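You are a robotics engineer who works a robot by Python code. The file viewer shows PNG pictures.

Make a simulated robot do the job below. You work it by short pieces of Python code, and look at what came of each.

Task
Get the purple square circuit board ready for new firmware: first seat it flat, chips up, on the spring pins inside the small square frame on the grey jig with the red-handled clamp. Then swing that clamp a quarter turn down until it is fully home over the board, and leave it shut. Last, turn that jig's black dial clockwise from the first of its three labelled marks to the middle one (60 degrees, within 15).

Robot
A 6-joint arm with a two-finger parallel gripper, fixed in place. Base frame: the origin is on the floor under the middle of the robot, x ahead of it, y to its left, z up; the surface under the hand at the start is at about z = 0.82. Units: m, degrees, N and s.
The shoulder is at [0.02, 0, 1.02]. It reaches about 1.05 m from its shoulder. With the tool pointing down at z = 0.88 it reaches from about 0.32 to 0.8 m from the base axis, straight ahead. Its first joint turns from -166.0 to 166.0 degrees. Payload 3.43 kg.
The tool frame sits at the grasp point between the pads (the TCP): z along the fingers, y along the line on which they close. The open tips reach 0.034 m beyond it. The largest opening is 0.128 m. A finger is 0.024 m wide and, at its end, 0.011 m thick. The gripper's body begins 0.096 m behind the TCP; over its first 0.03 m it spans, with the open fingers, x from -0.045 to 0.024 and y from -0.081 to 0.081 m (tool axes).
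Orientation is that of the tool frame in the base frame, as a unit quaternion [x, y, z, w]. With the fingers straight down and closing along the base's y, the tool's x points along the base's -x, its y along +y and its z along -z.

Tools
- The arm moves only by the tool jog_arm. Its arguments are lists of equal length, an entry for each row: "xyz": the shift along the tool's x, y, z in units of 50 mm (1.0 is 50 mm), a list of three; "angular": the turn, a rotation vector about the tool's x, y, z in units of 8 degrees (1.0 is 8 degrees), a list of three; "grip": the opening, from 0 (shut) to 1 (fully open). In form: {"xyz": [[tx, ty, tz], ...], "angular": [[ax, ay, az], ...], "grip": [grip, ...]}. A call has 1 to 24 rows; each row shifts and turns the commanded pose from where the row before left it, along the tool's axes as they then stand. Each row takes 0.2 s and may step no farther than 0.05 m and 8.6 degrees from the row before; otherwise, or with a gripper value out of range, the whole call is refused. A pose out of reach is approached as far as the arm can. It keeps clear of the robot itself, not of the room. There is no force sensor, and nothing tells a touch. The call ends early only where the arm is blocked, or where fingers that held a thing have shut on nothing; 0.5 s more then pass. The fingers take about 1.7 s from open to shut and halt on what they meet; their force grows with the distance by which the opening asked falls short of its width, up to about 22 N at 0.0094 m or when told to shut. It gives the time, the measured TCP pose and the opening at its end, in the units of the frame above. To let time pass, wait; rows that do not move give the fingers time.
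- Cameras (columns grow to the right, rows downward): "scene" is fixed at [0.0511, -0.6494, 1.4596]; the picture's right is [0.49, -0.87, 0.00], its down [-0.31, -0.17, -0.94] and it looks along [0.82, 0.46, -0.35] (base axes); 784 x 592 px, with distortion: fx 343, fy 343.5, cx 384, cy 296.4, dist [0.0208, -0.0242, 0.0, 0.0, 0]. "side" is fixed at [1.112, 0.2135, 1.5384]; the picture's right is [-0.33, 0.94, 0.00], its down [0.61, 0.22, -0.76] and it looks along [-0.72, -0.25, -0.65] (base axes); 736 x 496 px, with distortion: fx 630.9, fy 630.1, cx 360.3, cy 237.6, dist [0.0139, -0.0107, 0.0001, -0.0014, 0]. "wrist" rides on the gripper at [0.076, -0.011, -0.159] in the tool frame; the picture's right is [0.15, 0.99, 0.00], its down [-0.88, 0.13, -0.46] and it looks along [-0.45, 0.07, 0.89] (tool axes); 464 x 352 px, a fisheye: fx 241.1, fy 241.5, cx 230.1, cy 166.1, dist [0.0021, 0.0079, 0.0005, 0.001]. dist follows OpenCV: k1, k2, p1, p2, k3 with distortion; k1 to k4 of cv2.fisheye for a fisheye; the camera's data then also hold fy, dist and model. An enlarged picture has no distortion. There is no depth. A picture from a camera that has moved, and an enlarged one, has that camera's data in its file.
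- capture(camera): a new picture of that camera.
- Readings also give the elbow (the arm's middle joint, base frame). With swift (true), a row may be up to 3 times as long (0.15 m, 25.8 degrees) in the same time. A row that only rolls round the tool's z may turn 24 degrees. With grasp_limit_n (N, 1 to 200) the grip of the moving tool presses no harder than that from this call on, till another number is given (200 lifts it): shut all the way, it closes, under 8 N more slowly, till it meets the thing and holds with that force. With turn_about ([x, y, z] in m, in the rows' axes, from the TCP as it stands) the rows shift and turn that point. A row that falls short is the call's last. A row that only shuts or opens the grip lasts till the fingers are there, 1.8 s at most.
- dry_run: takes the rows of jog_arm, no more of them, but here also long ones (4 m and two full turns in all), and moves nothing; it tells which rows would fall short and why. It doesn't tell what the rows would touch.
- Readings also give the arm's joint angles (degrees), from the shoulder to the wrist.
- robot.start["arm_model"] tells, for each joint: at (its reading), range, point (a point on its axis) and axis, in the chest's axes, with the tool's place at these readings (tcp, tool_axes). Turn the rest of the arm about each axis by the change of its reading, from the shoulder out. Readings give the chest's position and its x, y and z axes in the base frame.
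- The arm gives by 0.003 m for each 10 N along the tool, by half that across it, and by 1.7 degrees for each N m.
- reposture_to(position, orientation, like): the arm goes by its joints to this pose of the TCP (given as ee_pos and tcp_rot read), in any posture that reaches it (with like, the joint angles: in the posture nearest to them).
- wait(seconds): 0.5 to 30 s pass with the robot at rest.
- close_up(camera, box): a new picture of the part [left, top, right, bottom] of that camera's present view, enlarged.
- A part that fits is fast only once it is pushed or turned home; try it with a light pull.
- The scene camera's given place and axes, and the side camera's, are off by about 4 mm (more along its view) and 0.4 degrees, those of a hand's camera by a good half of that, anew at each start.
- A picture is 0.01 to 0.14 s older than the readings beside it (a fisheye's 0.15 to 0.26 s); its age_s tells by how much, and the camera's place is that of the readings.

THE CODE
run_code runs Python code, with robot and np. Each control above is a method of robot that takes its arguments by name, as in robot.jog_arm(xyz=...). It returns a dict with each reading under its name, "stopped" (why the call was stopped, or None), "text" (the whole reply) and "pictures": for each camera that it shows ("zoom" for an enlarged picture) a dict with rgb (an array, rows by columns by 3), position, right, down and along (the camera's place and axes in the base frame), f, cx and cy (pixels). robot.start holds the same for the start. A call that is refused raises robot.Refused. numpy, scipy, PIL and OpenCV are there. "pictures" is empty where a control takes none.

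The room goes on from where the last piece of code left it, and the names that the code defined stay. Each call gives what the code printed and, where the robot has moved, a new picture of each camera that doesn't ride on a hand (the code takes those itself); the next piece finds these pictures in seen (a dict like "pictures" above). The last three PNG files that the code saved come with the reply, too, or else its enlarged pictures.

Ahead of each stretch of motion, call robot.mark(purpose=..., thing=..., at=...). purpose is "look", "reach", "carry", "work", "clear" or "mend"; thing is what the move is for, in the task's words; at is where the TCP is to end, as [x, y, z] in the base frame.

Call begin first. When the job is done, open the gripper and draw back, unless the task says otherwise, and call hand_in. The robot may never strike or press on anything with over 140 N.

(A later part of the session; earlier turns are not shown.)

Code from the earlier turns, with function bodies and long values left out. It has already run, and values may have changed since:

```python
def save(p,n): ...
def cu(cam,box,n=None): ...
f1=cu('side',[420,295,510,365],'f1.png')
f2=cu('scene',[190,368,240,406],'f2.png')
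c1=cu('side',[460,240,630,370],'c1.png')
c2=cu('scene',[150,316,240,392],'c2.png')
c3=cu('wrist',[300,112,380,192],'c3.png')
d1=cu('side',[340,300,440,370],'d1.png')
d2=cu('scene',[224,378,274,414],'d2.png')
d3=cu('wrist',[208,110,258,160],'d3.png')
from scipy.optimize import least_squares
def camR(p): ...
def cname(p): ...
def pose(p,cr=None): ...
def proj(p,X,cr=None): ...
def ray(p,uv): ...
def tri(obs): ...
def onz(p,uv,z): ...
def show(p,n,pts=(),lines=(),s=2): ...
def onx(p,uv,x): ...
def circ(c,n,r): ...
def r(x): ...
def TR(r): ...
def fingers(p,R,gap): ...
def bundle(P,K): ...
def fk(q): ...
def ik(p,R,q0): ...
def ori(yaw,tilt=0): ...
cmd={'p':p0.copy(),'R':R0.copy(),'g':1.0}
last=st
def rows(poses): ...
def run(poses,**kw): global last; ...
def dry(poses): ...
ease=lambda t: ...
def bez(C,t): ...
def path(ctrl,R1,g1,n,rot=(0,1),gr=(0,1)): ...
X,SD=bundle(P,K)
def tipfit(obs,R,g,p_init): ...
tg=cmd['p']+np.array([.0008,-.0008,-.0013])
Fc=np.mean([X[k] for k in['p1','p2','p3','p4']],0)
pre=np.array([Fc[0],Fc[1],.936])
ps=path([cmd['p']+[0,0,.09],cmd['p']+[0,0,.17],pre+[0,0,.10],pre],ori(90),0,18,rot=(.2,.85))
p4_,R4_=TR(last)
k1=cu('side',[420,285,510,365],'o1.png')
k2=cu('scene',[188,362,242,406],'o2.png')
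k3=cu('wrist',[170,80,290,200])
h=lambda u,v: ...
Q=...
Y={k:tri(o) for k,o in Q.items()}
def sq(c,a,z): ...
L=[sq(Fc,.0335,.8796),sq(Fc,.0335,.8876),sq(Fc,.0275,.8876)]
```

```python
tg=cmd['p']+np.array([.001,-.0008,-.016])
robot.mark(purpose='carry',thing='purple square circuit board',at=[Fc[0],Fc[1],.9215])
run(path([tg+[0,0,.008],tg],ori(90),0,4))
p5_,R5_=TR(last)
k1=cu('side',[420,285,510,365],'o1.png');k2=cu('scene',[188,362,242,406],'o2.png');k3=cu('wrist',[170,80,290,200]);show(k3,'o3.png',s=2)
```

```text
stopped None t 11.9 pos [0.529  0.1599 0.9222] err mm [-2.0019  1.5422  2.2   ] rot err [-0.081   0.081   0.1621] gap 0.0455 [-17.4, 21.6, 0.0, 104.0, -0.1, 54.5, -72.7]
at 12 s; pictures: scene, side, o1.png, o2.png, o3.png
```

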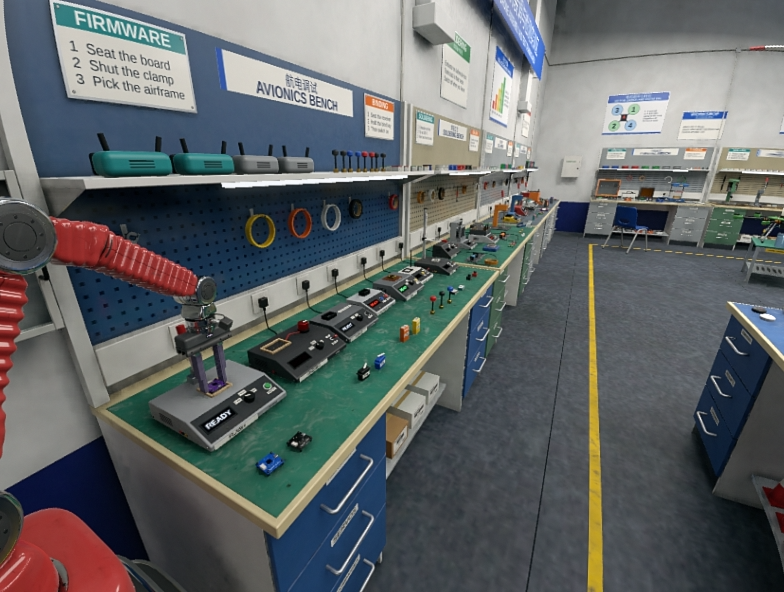

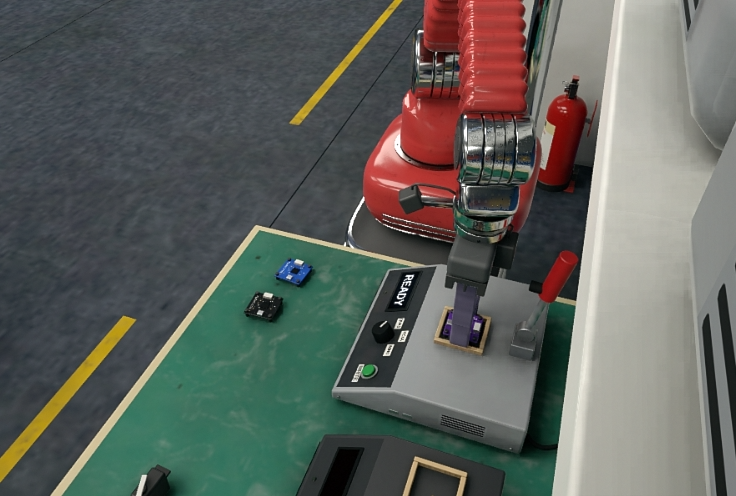

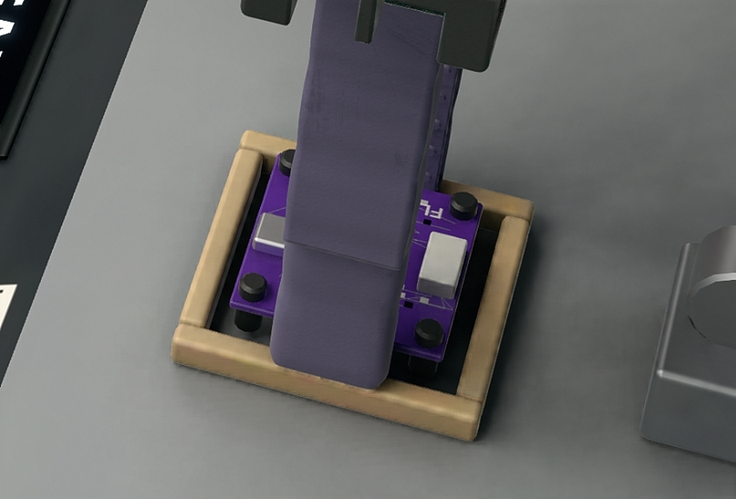

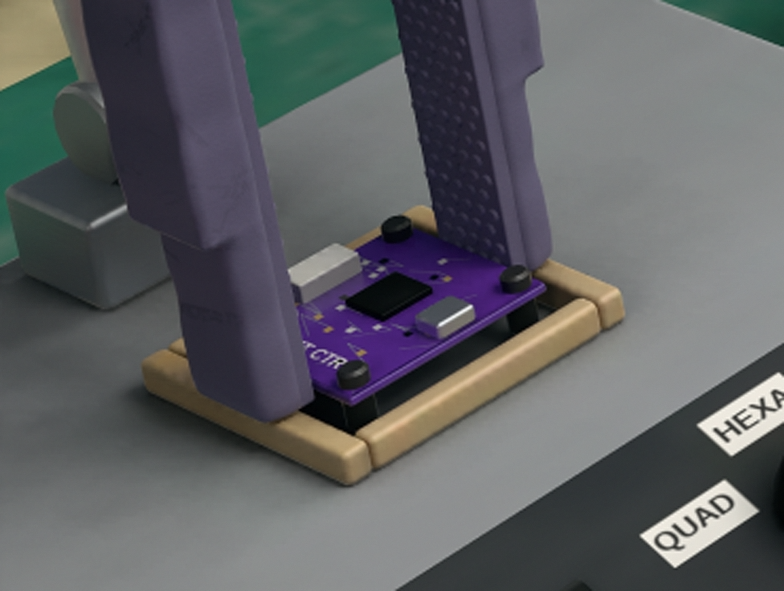

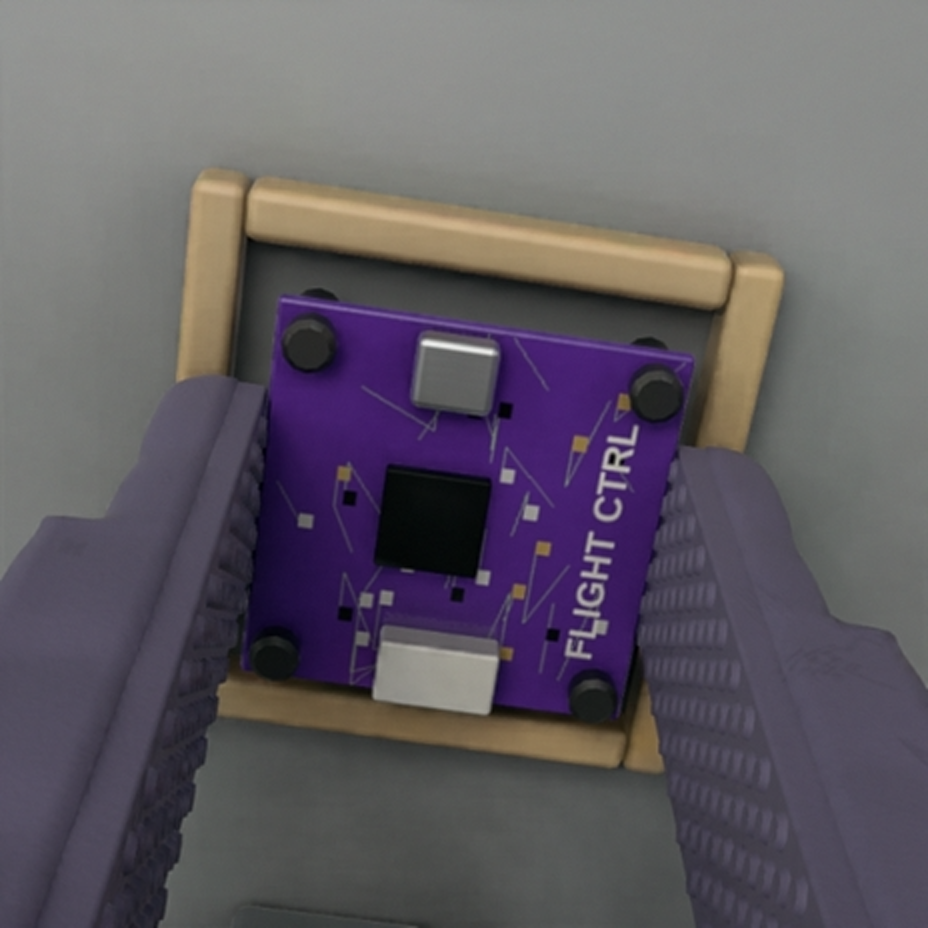

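```python
robot.mark(purpose='clear',thing='purple square circuit board',at=p5_.tolist())
run([(cmd['p'],cmd['R'],.055/.128)])
k1=cu('side',[420,285,510,365],'o1.png');k2=cu('scene',[188,362,242,406],'o2.png');k3=cu('wrist',[170,80,290,200]);show(k3,'o3.png',s=2)
```

```text
stopped None t 12.6 pos [0.5293 0.16   0.9222] err mm [-1.7019  1.6422  2.2   ] rot err [-0.081   0.081   0.1621] gap 0.0552 [-17.4, 21.6, 0.0, 103.9, -0.1, 54.5, -72.7]
at 13 s; pictures: scene, side, o1.png, o2.png, o3.png
```

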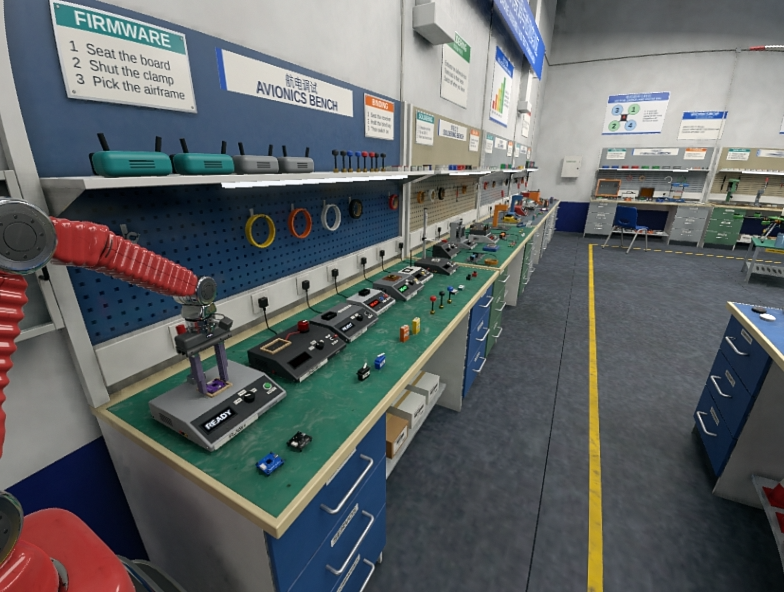

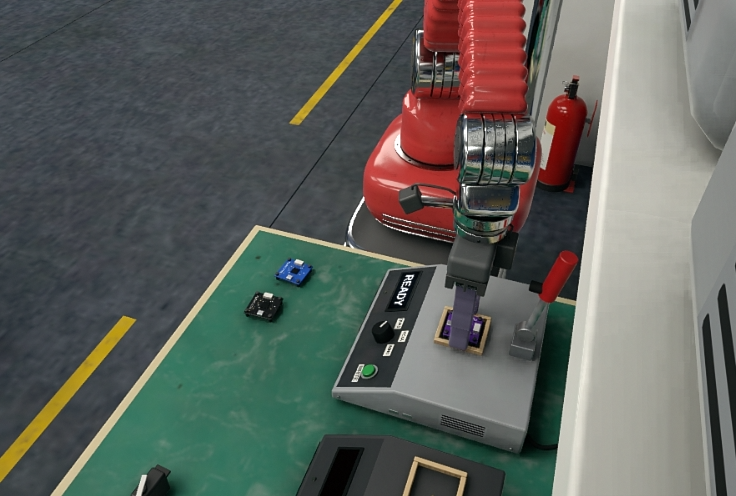

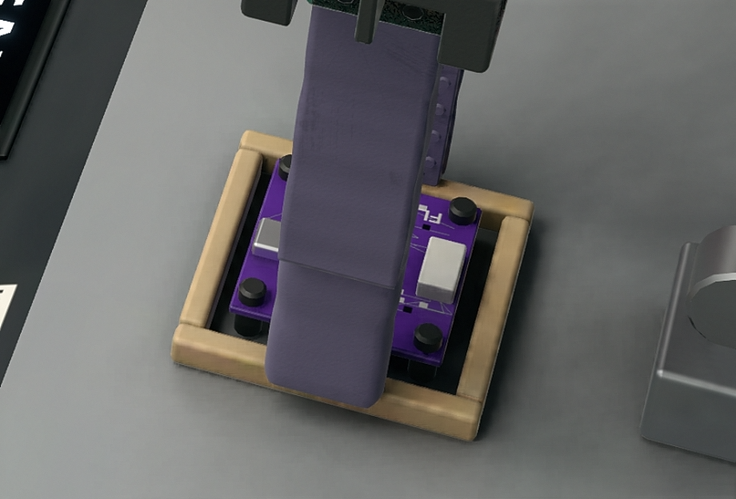

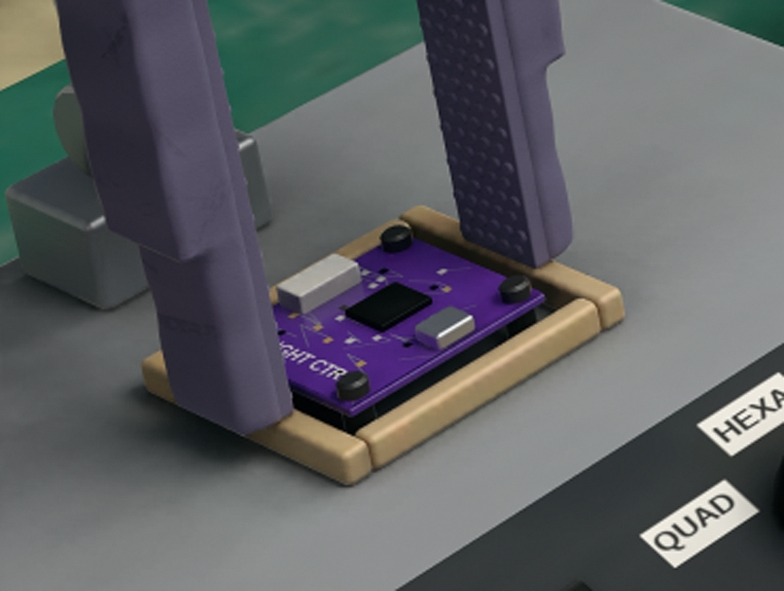

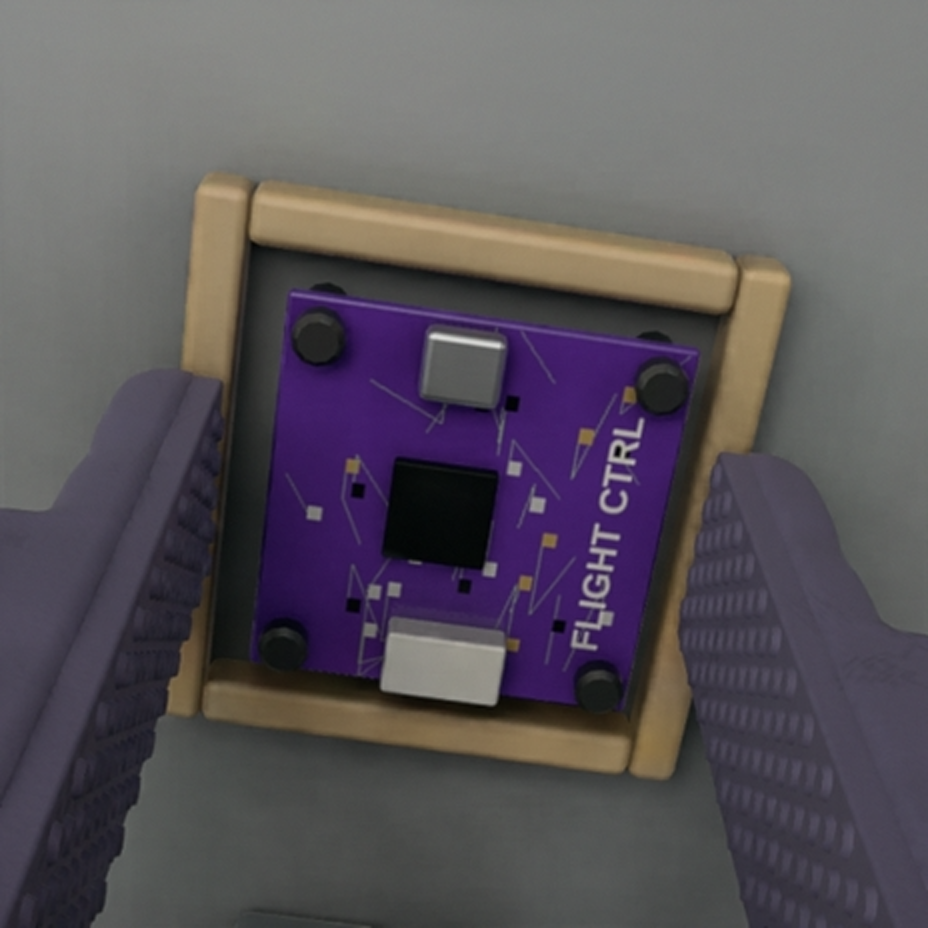

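```python
Q={'A':[(k2,(352,380)),(k3,h(662,388))],'B':[(k1,(463,206)),(k3,h(598,688))],'C':[(k1,(428,333)),(k2,(396,234)),(k3,h(282,646))],'D':[(k1,(252,287)),(k2,(514,285)),(k3,h(318,338))]}
Y={k:tri(o) for k,o in Q.items()};print(Y);print(np.mean([Y[k][0] for k in Y],0)-Fc)
def r(x): return np.r_[proj(c1,[.5299+x[0],x[1],x[2]])-[292,366],(proj(f2,[.5299-x[0],x[1],x[2]])-[83,91])/1.7]
s=least_squares(r,[.01,.235,.917]);H=np.array([.5299,s.x[1],s.x[2]]);u=X['htop']-H;phi0=np.degrees(np.arctan2(u[1],u[2]));print(H,np.linalg.norm(u),phi0)
U=lambda f:np.array([0,np.sin(np.radians(f)),np.cos(np.radians(f))]);Bk=lambda f:U(f+90)
TH=23.5;Rc=ori(90,TH);Et=np.array([.012,0,.034])
bias=np.array([-.001,.0012,.0012])   # reached minus commanded
def Epos(f): return H+.138*U(f)+.011*Bk(f)+.018*Rc[:,2] if f>-TH else H+.120*U(f)+.011*Bk(f)
tcpE=lambda E:E-Rc@Et
hook=tcpE(Epos(phi0)-.007*Rc[:,0])
c0=cmd['p'];hk=hook-bias
ps=path([c0+[0,0,.09],[hk[0],.16,1.12],hk-.075*Rc[:,2]+[0,.025,0],hk],Rc,0,13,rot=(.1,.65),gr=(.25,.7))
from scipy.spatial.distance import cdist
def check(ps):
    q=np.array(last['joint angles'])
    hp=np.array([H+r*U(phi0)+k*.011*Bk(phi0) for r in np.linspace(0,.138,70) for k in(-1,-.5,0,.5,1)]+[H+.08*U(phi0)-.024*Bk(phi0)])
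    fp=np.array([[x,0,z] for x in(-.012,0,.012) for z in np.linspace(-.096,.034,60)]+[[x,0,z] for x in(-.045,.024) for z in(-.096,-.12,-.14)])
    for p,R,g in ps:
        q=ik(p+bias,R,q);pts=fk(q)[2];fa=np.array([pts[4]+(pts[5]-pts[4])*t for t in np.linspace(-.3,1,14)])
        ds=np.hypot(np.maximum(.227-fa[:,1],0),np.maximum(1.42-fa[:,2],0))
        print(p+bias,'handle %.3f'%cdist(p+bias+fp@R.T,hp).min(),'shelf-axis %.3f wrist %.3f'%(ds.min(),ds[-1]),round(g,2))
check(ps);dry(ps)
```

```text
{'A': (array([0.5093, 0.1391, 0.8937]), [0.38, 0.38]), 'B': (array([0.5086, 0.1775, 0.8921]), [0.03, 0.03]), 'C': (array([0.547 , 0.1773, 0.893 ]), [0.35, 0.54, 0.68]), 'D': (array([0.5471, 0.1395, 0.893 ]), [0.32, 0.49, 0.71])}
[-0.002  -0.0008  0.0128]
[0.5299 0.2389 0.9129] 0.13887502421361053 10.315651015278629
[0.53   0.1596 0.926 ] handle 0.036 shelf-axis 0.157 wrist 0.252 0.43
[0.53   0.1596 0.9393] handle 0.046 shelf-axis 0.157 wrist 0.240 0.43
[0.53   0.1602 0.9596] handle 0.054 shelf-axis 0.161 wrist 0.225 0.43
[0.53   0.162  0.9853] handle 0.056 shelf-axis 0.166 wrist 0.210 0.37
[0.53   0.1666 1.0145] handle 0.046 shelf-axis 0.171 wrist 0.197 0.3
[0.53   0.1758 1.0451] handle 0.038 shelf-axis 0.172 wrist 0.184 0.23
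[0.5299 0.1914 1.0737] handle 0.037 shelf-axis 0.165 wrist 0.168 0.15
[0.5299 0.2144 1.0958] handle 0.023 shelf-axis 0.146 wrist 0.146 0.08
[0.5299 0.2419 1.1057] handle 0.021 shelf-axis 0.120 wrist 0.120 0.01
[0.5299 0.2668 1.1007] handle 0.017 shelf-axis 0.107 wrist 0.108 0.0
[0.5299 0.2807 1.0863] handle 0.010 shelf-axis 0.108 wrist 0.113 0.0
[0.5299 0.2849 1.0737] handle 0.008 shelf-axis 0.113 wrist 0.124 0.0
[0.5299 0.2854 1.069 ] handle 0.007 shelf-axis 0.115 wrist 0.128 0.0
n 13 max 0.6528586876911736 0.6054598733947355
every row is in reach
at 13 s; pictures: scene, side
```

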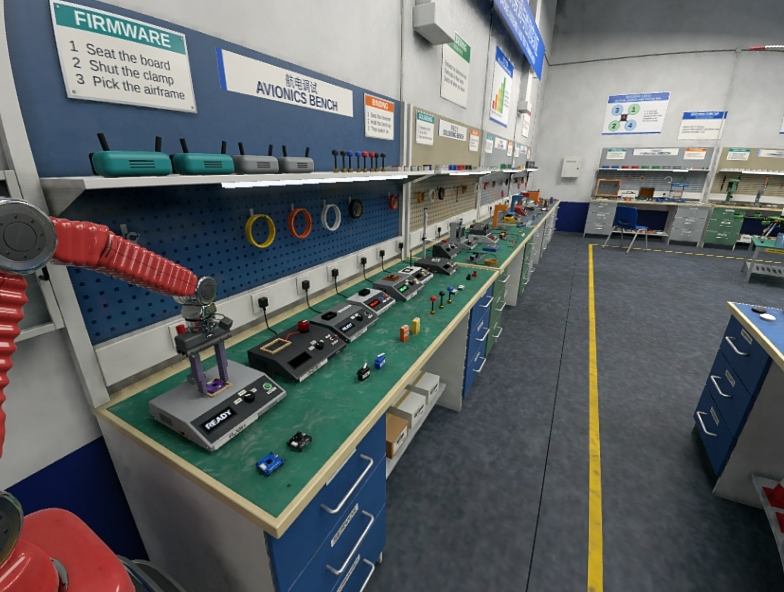

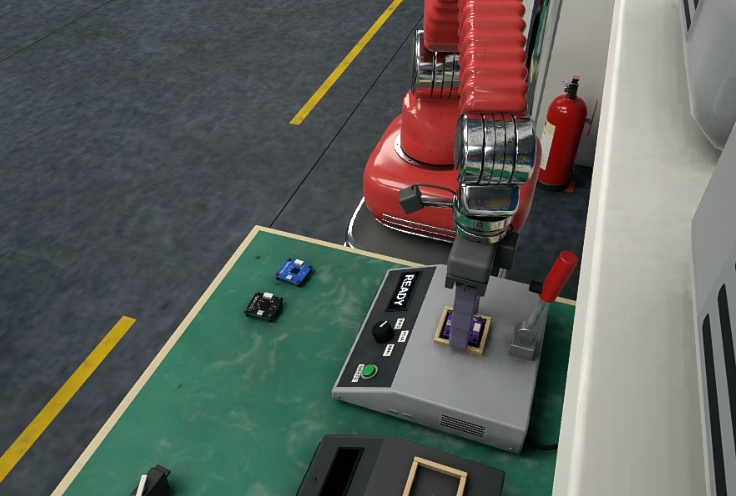

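```python
robot.mark(purpose='reach',thing='red-handled clamp',at=hook.tolist())
run(ps,grasp_limit_n=200)
m1=cu('side',[460,200,630,370],'o1.png');m2=cu('scene',[140,280,260,410],'o2.png');m3=cu('wrist',[150,30,310,200],'o3.png')
```

```text
stopped None t 15.7 pos [0.5307 0.2862 1.0678] err mm [-0.2     1.9581  0.0483] rot err [ 0.0101 -0.      0.    ] gap 0.0001 [-20.0, 16.2, 0.0, 92.5, 24.4, 65.0, -79.2]
at 16 s; pictures: scene, side, o1.png, o2.png, o3.png
```

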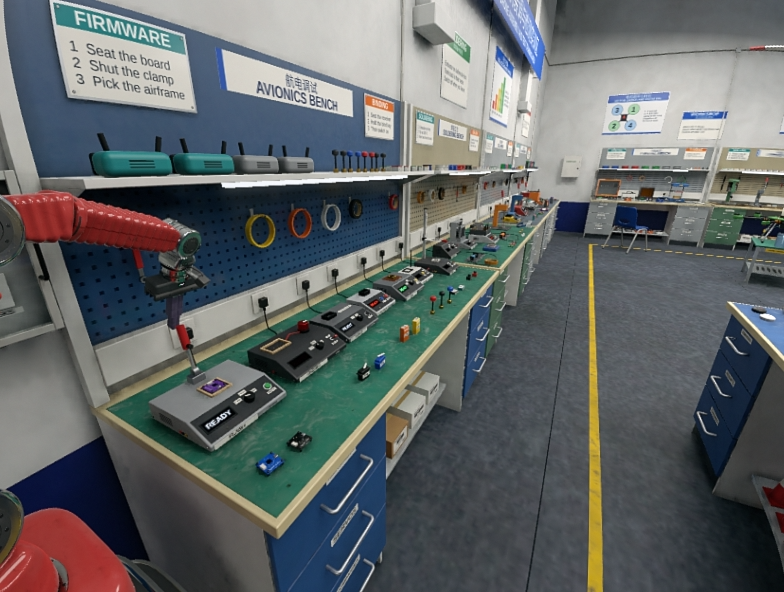

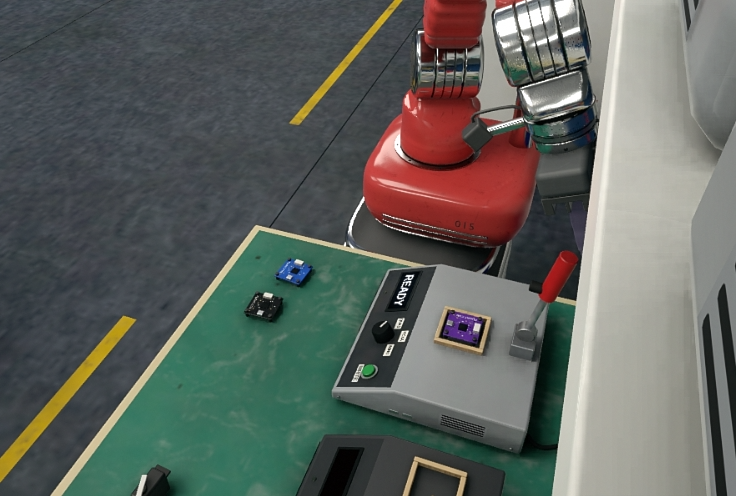

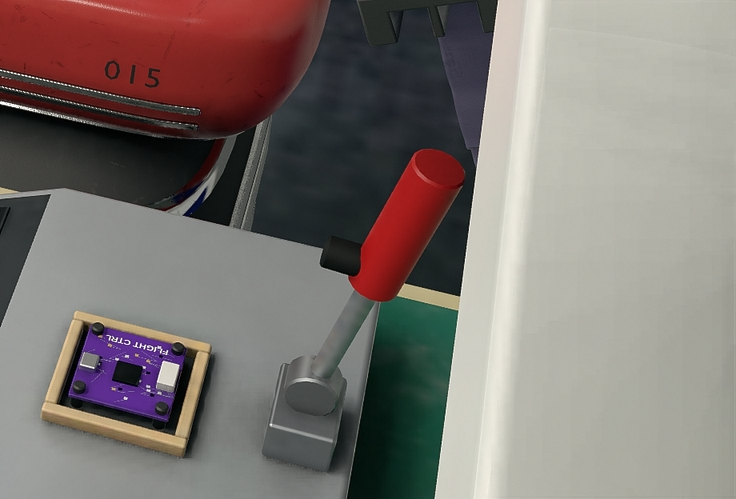

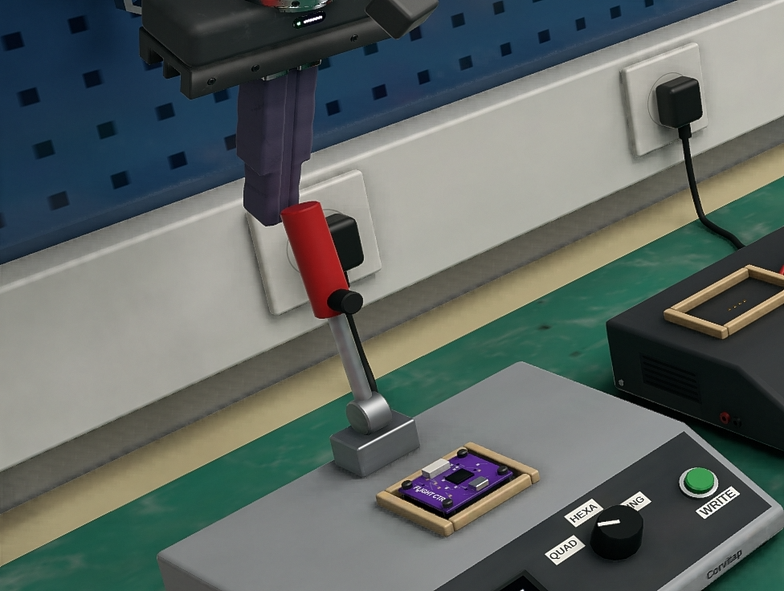

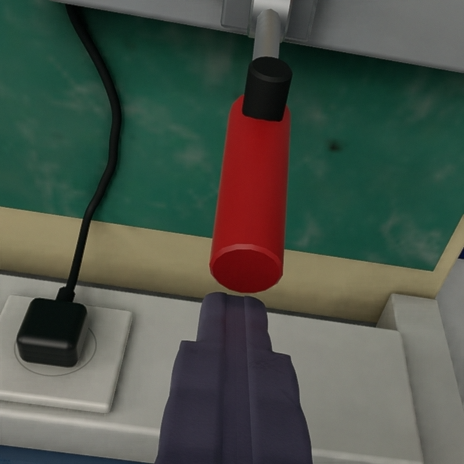

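```python
bias=np.array([-.0008,.0015,.001])
n=17;fs=[13.8+(-88.5-13.8)*ease(i/n) for i in range(1,n+1)]
ps=[(tcpE(Epos(f))-bias,Rc,0) for f in fs]
print(cmd['p']);print(np.array([p[0] for p in ps]));dry(ps)
robot.mark(purpose='work',thing='red-handled clamp',at=(ps[-1][0]+bias).tolist())
run(ps)
def hmodel(f): return [circ(H+.1385*U(f),U(f),.011),circ(H+.068*U(f),U(f),.011),[H,H+.1385*U(f)]]
m1=cu('side',[400,280,550,370]);m2=cu('scene',[180,355,250,410]);m3=cu('wrist',[150,60,310,220],'o3.png')
show(m1,'o1.png',lines=hmodel(-88.5),s=1.3);show(m2,'o2.png',lines=hmodel(-88.5),s=1.3)
```

```text
[0.5309 0.2842 1.0678]
[[0.5307 0.2832 1.0635]
 [0.5307 0.2765 1.0654]
 [0.5307 0.2658 1.0677]
 [0.5307 0.2517 1.0695]
 [0.5307 0.2348 1.0696]
 [0.5307 0.2159 1.0673]
 [0.5307 0.1961 1.062 ]
 [0.5307 0.179  1.0547]
 [0.5307 0.1629 1.0446]
 [0.5307 0.1488 1.0323]
 [0.5307 0.1373 1.0187]
 [0.5307 0.1285 1.0046]
 [0.5307 0.1224 0.9912]
 [0.5307 0.1185 0.9794]
 [0.5307 0.1164 0.9701]
 [0.5307 0.1154 0.9641]
 [0.5307 0.1151 0.962 ]]
n 17 max 0.4083623224635858 8.938007508933334e-16
every row is in reach
stopped None t 19.2 pos [0.5299 0.1177 0.97  ] err mm [-0.8     2.5599  7.9946] rot err [ 0.4066 -0.2709  0.1091] gap 0.0001 [-1.8, 16.7, 0.0, 106.9, 28.2, 58.7, -103.6]
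at 19 s; pictures: scene, side, o3.png, o1.png, o2.png
```

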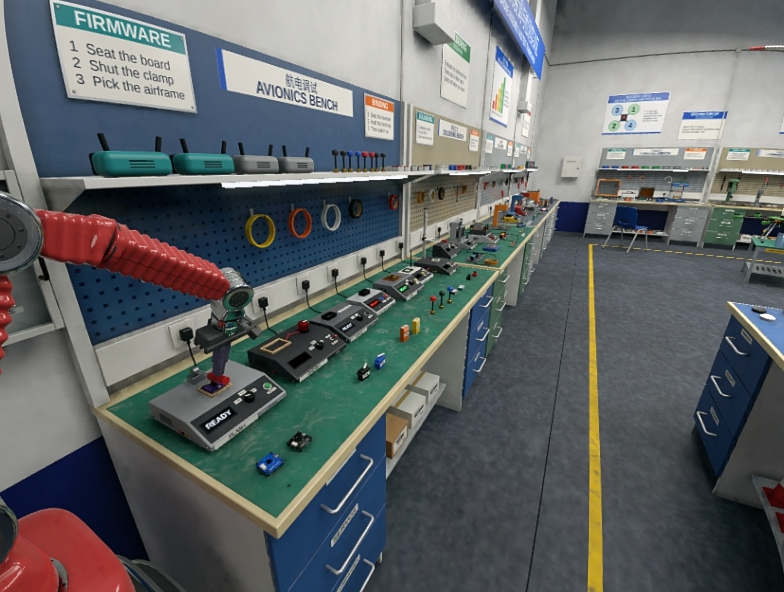

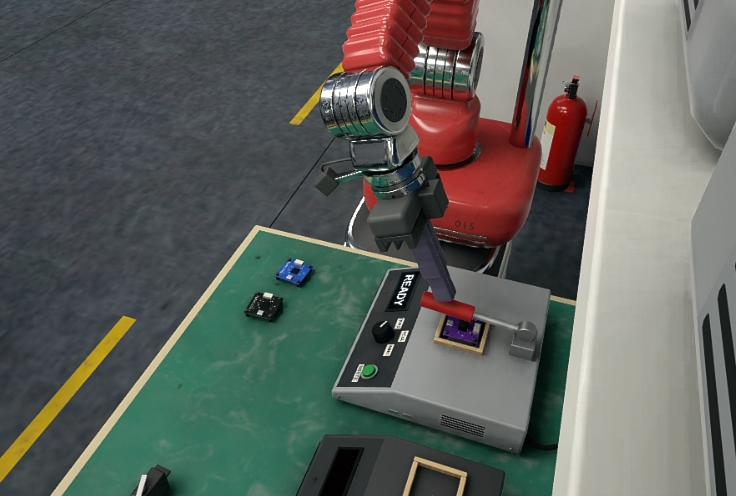

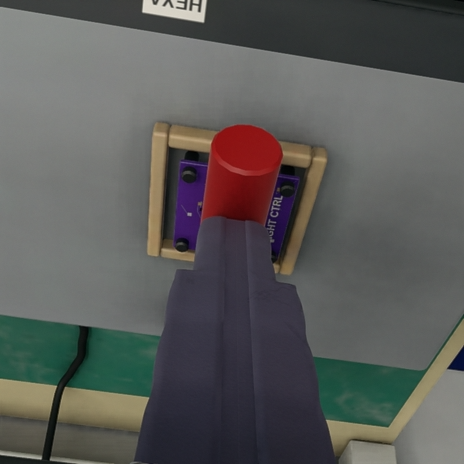

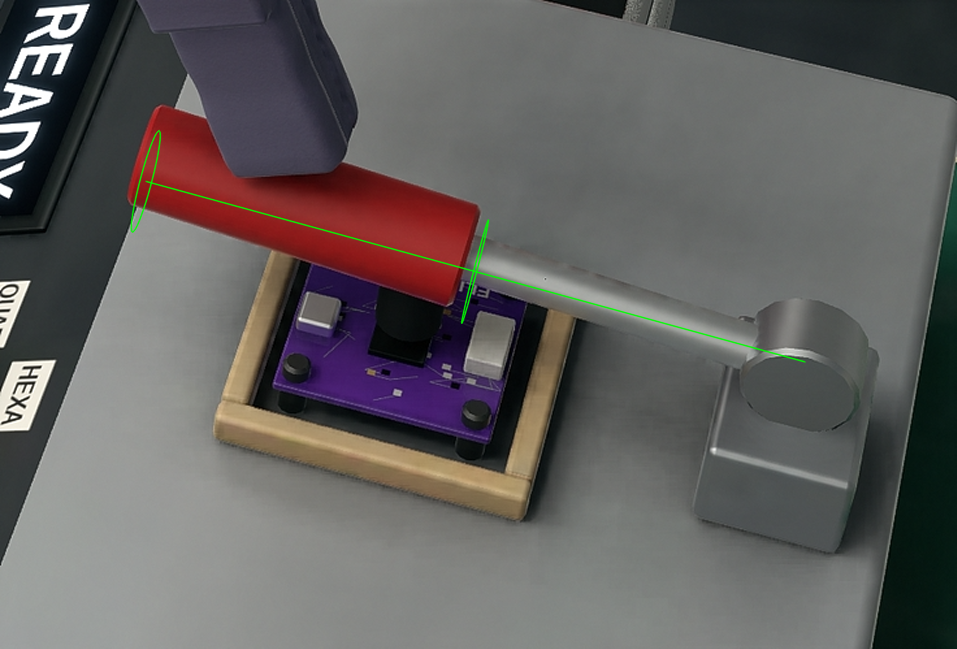

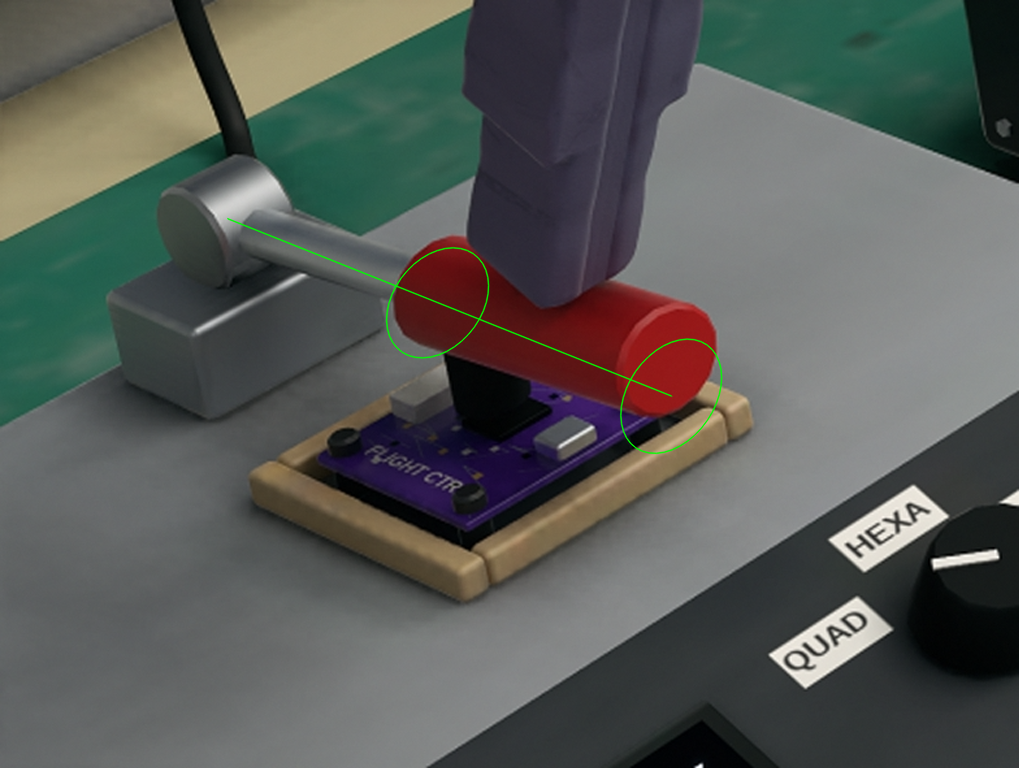

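```python
def gam(p,g=.5):
    q=dict(p);q['rgb']=(255*(p['rgb']/255.)**g);return q
n1=cu('side',[440,305,490,345]);n2=cu('scene',[200,374,230,398])
ft=tri([(c2,(364,238)),(c3,(178,277)),(c1,(313,175))])[0]-H;fr,fl=ft@U(phi0),ft@Bk(phi0);print(fr,fl)
e=tri([(m2,(668/1.3,359/1.3)),(m3,(247,148)),(m1,(144/1.3,155/1.3))]);print(e);v=e[0]-H;f=np.degrees(np.arctan2(v[1],v[2]));print(np.linalg.norm(v),f)
print('foot',H+fr*U(f)+fl*Bk(f))
show(gam(n1),'o1.png',s=1.3);show(gam(n2),'o2.png',s=1.3)
show(gam(n2),'o3.png',lines=[circ(H+fr*U(f)+fl*Bk(f),Bk(f),.007),sq(Fc+[-.002,-.0008,0],.006,.8923)],s=1.3)
```

```text
0.07690190366038331 -0.022819419524166804
(array([0.53  , 0.0995, 0.9245]), [0.41, 0.45, 0.26])
0.13982640450855163 -85.24010667187389
foot [0.5299 0.1603 0.8965]
at 19 s; pictures: o1.png, o2.png, o3.png
```

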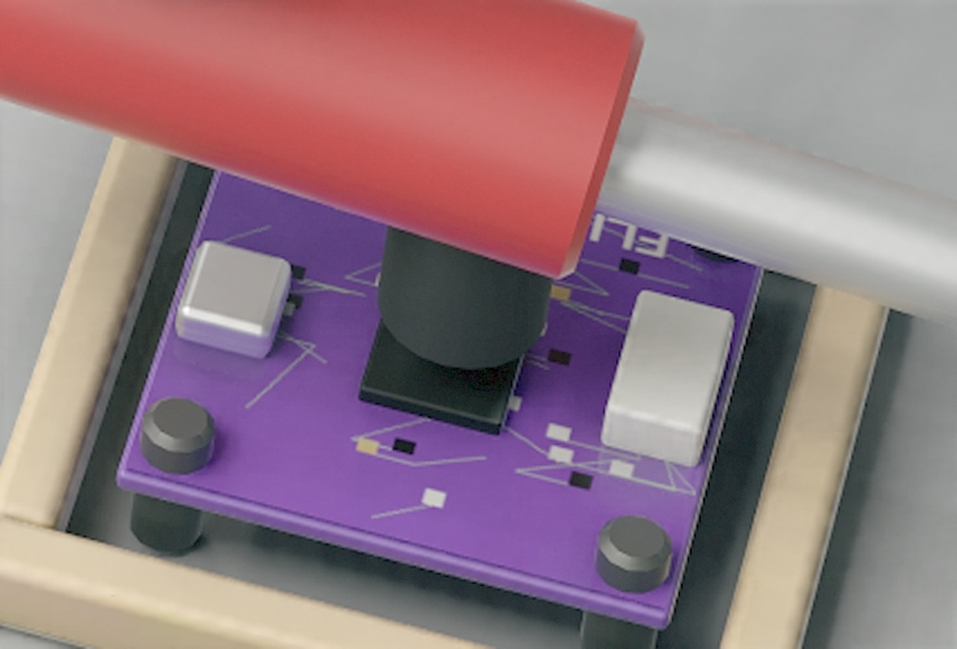

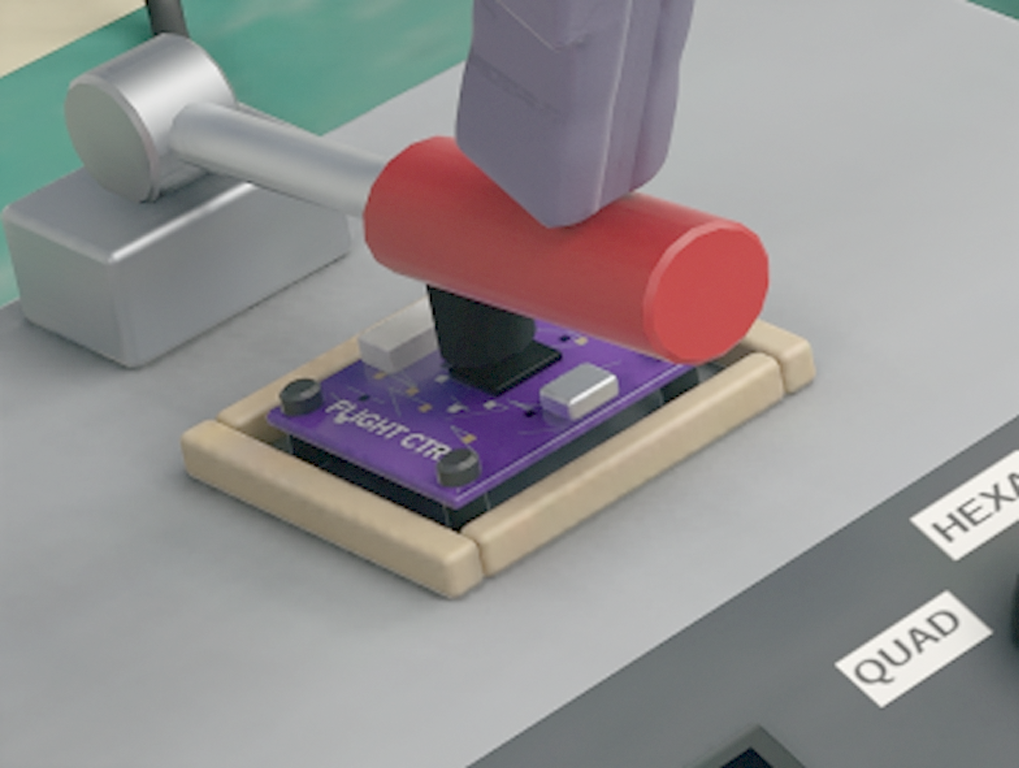

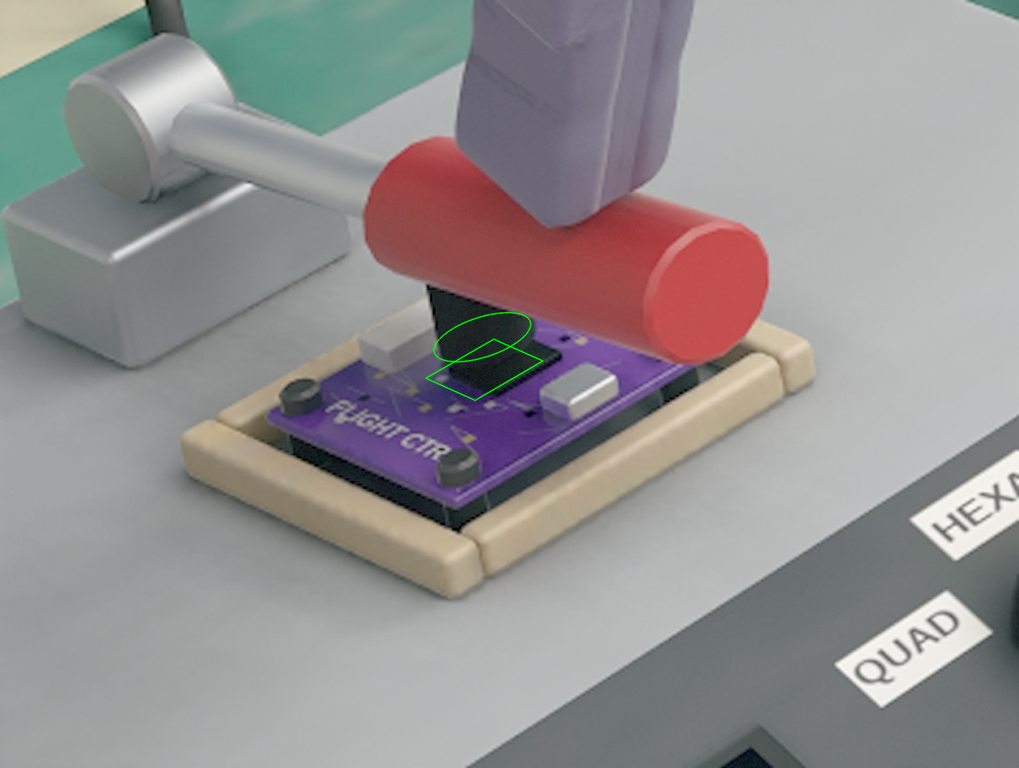

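```python
ps=[(tcpE(Epos(f))-bias,Rc,0) for f in(-89.3,-90.2,-91)]
robot.mark(purpose='work',thing='red-handled clamp',at=tcpE(Epos(-90)).tolist())
run(ps)
m1=cu('side',[400,280,550,370]);m2=cu('scene',[180,355,250,410]);n1=cu('side',[440,305,490,345])
show(m1,'o1.png',lines=hmodel(-88.5),s=1.3);show(m2,'o2.png',lines=hmodel(-88.5),s=1.3);show(gam(n1),'o3.png',s=1.3)
```

```text
stopped None t 20.0 pos [0.5298 0.1174 0.9698] err mm [-0.9     2.7627 13.028 ] rot err [ 0.7404 -0.3801 -0.1618] gap 0.0001 [-1.6, 16.7, 0.0, 107.1, 28.9, 58.6, -104.3]
at 20 s; pictures: scene, side, o1.png, o2.png, o3.png
```

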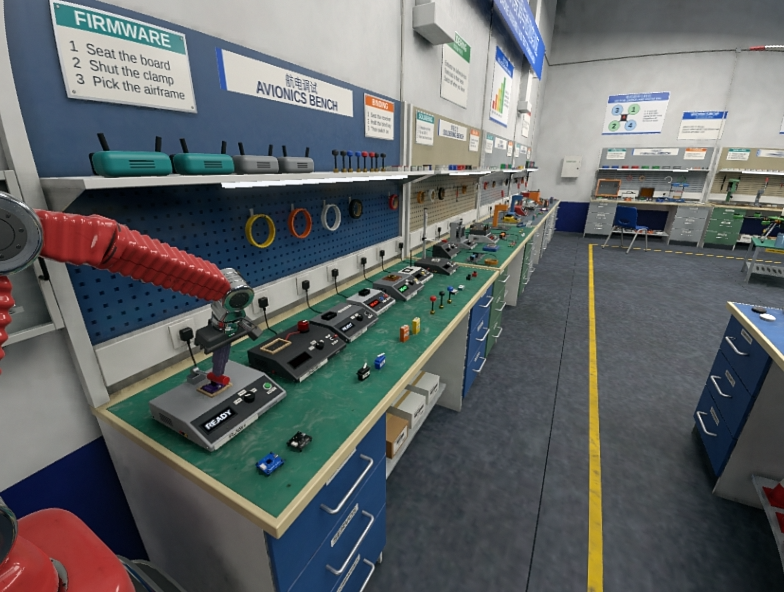

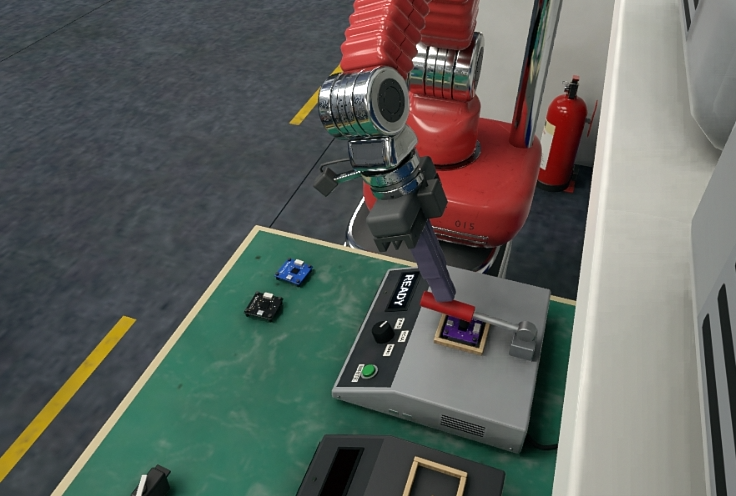

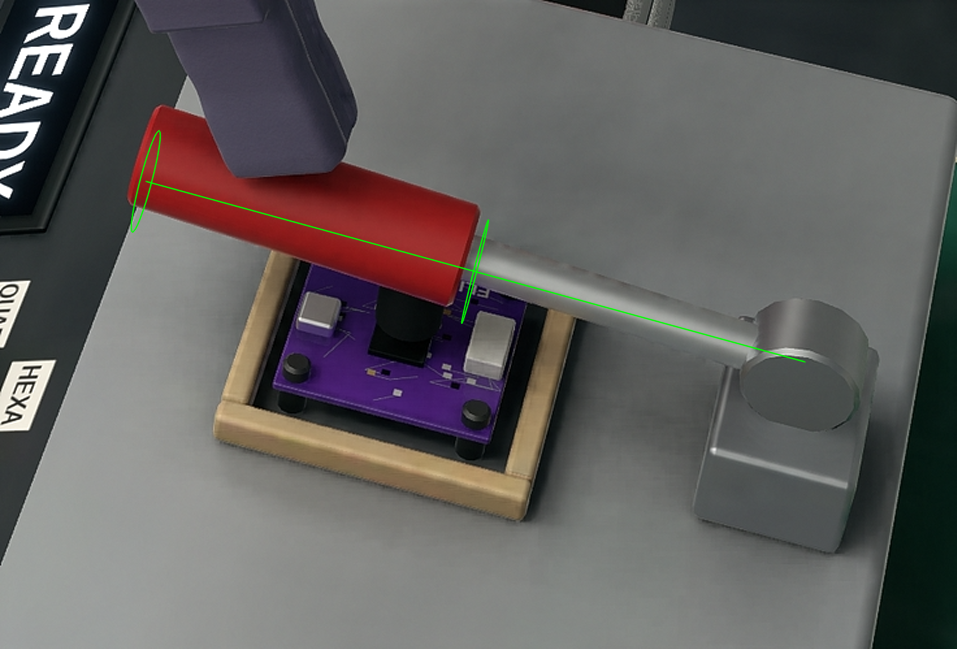

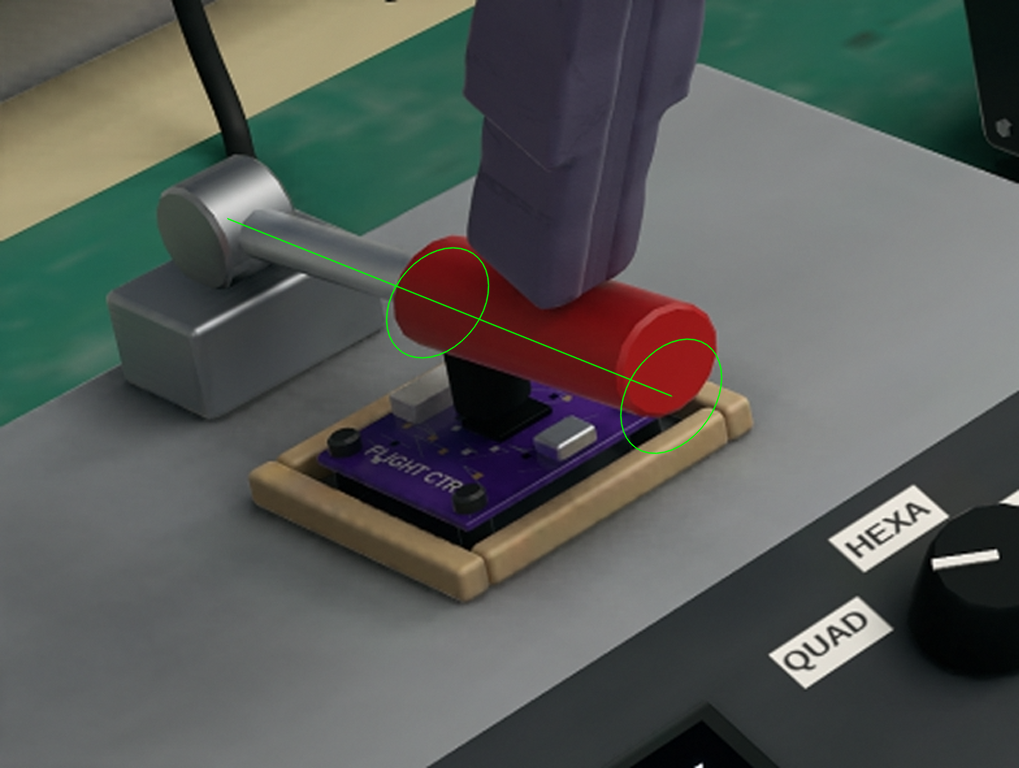

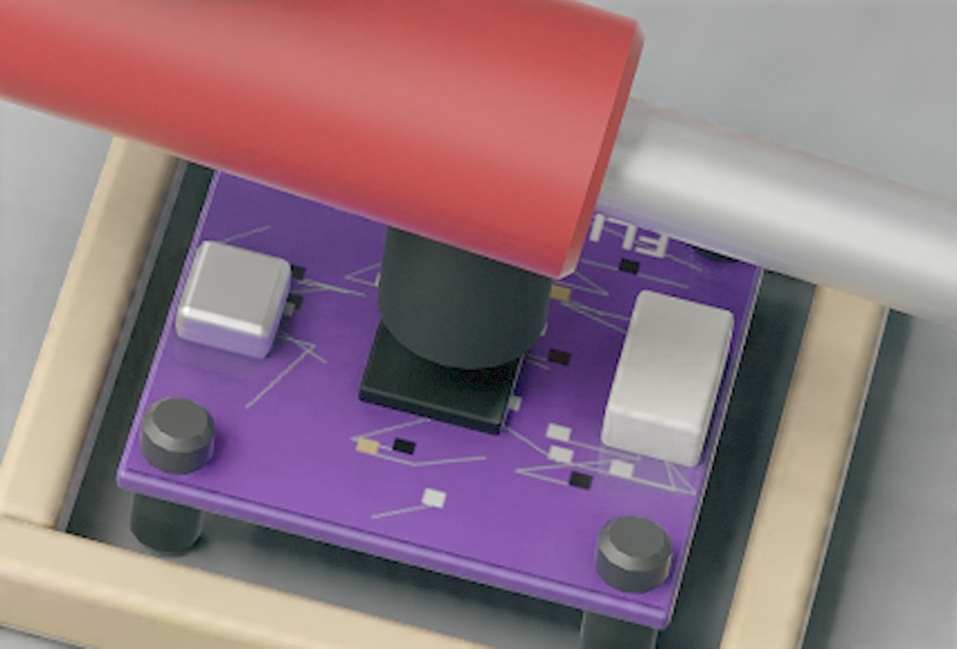

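```python
pl=np.array([X[k] for k in X if k[0] in 'qhw' and k!='htop']);pc=pl.mean(0);nn=np.linalg.svd(pl-pc)[2][2];nn*=np.sign(nn[2]);print(nn,np.degrees(np.arccos(nn[2])),(X['pin']-pc)@nn)
def onpl(p,uv,hh):
    o,d=ray(p,uv);return o+d*((pc+hh*nn-o)@nn)/(d@nn)
up=np.cross(nn,[1,0,0]);up/=np.linalg.norm(up);ex=np.cross(up,nn)
rim=[onpl(d1,uv,.018) for uv in[(238,212),(250,182),(279,159),(312,149),(241,229)]]+[onpl(d2,uv,.018) for uv in[(475,275),(465,249),(440,233),(406,228),(372,237)]]+[onpl(d3,uv,.018) for uv in[(161,236),(168,266),(188,285),(170,211)]]
rim=np.array([[(q-pc)@ex,(q-pc)@up] for q in rim]);s=least_squares(lambda x:np.linalg.norm(rim-x[:2],axis=1)-x[2],[0,-.018,.012]);print(s.x,s.fun*1000)
Dt=pc+s.x[0]*ex+s.x[1]*up+.018*nn;Dr=s.x[2];print(Dt,X['pin'])
ang=lambda v:np.degrees(np.arctan2(v@ex,v@up))
print('pointer',ang(X['pout']-X['pin']),[ang(np.mean([X[a+b] for b in('TL','TR','BL','BR')],0)-Dt) for a in 'qhw'])
L=[circ(Dt,nn,Dr),circ(Dt-.018*nn,nn,Dr)]
show(gam(d1),'o1.png',lines=L,s=1);show(gam(d2),'o2.png',lines=L,s=1)
```

```text
[-0.0018 -0.4013  0.916 ] 23.657840623937453 0.018934322954090862
[ 0.0002 -0.0189  0.0129] [-0.4905 -0.0404  0.1343 -0.026  -0.2235 -0.11    0.3034  0.1434 -0.0645 -0.2556 -0.0508  0.1283  0.2009  0.3511]
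[0.5592 0.0509 0.8785] [0.5584 0.0508 0.8794]
pointer -58.91577570426379 [np.float64(-60.503751856080896), np.float64(-0.1926286112304411), np.float64(60.24812931061472)]
at 20 s; pictures: o1.png, o2.png
```

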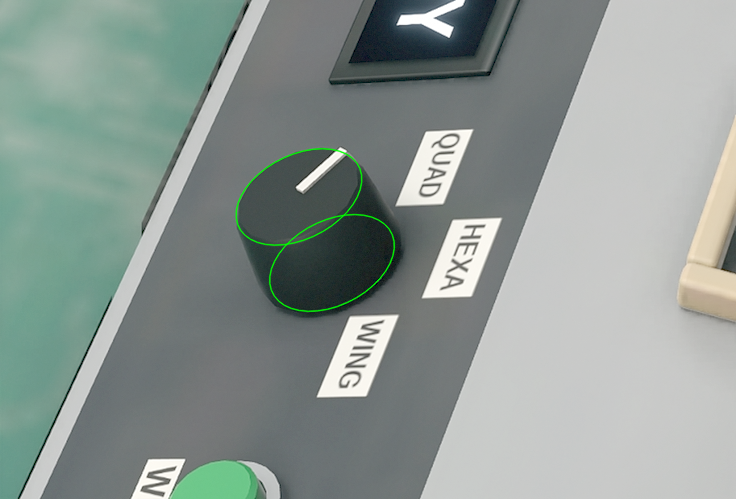

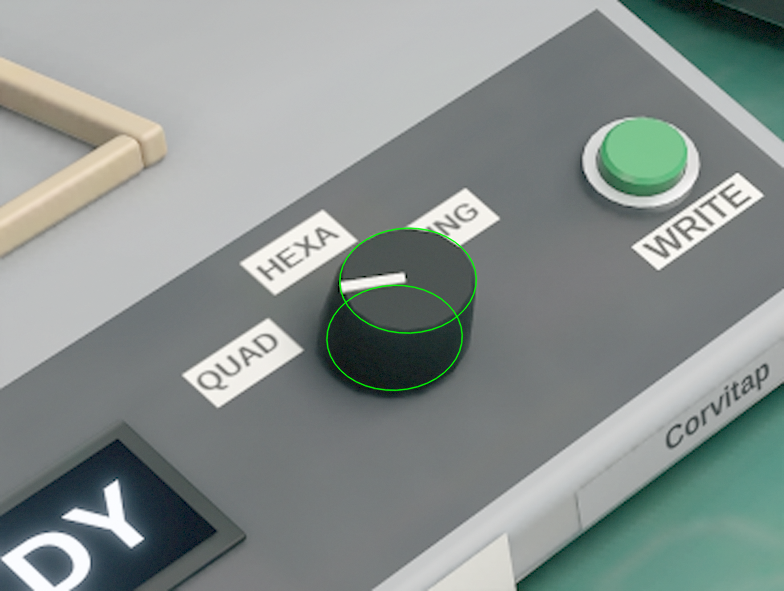

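```python
Rd0=ori(90,23.6);nn=-Rd0[:,2]
gd=Dt+nn*(.034-.013);bias=np.array([-.0009,.0013,.0012]);tg=gd-bias;c0=cmd['p']
ps=path([c0+[0,0,.05],c0+[0.005,-.015,.055],tg+.07*nn,tg],Rd0,.048/.128,11,gr=(.15,.55))
f=-85.2
hp=np.array([H+r*U(f)+.011*(np.cos(a)*Bk(f)+np.sin(a)*np.array([1,0,0])) for r in np.linspace(.07,.14,36) for a in np.linspace(0,6.28,24)])
dp=np.array([q for hh in(0,.009,.018) for rr in(.007,.014) for q in circ(Dt-hh*nn,nn,rr)])
for p,R,g in ps:
    fp=np.array([[x,sy*(g*.064+y),z] for x in(-.012,0,.012) for sy in(1,-1) for y in(0,.005,.011) for z in np.linspace(-.06,.034,40)])@R.T+p+bias
    print(p+bias,round(g*.128,3),'handle %.3f dial %.3f'%(cdist(fp,hp).min(),cdist(fp,dp).min()))
dry(ps)
```

```text
[0.5298 0.1159 0.962 ] 0.0 handle 0.000 dial 0.071
[0.5301 0.1151 0.9731] 0.004 handle 0.004 dial 0.077
[0.5317 0.1097 0.9886] 0.015 handle 0.019 dial 0.084
[0.5373 0.0916 0.9929] 0.026 handle 0.023 dial 0.079
[0.5436 0.0721 0.983 ] 0.037 handle 0.022 dial 0.064
[0.5493 0.0554 0.9671] 0.047 handle 0.021 dial 0.048
[0.554  0.0435 0.9482] 0.048 handle 0.031 dial 0.034
[0.5572 0.0379 0.9287] 0.048 handle 0.038 dial 0.019
[0.5588 0.0382 0.9122] 0.048 handle 0.044 dial 0.010
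[0.5592 0.041  0.9015] 0.048 handle 0.046 dial 0.010
[0.5592 0.0425 0.8977] 0.048 handle 0.046 dial 0.010
n 11 max 0.4733355596850455 0.0016998497370394514
every row is in reach
at 20 s; pictures: scene, side
```

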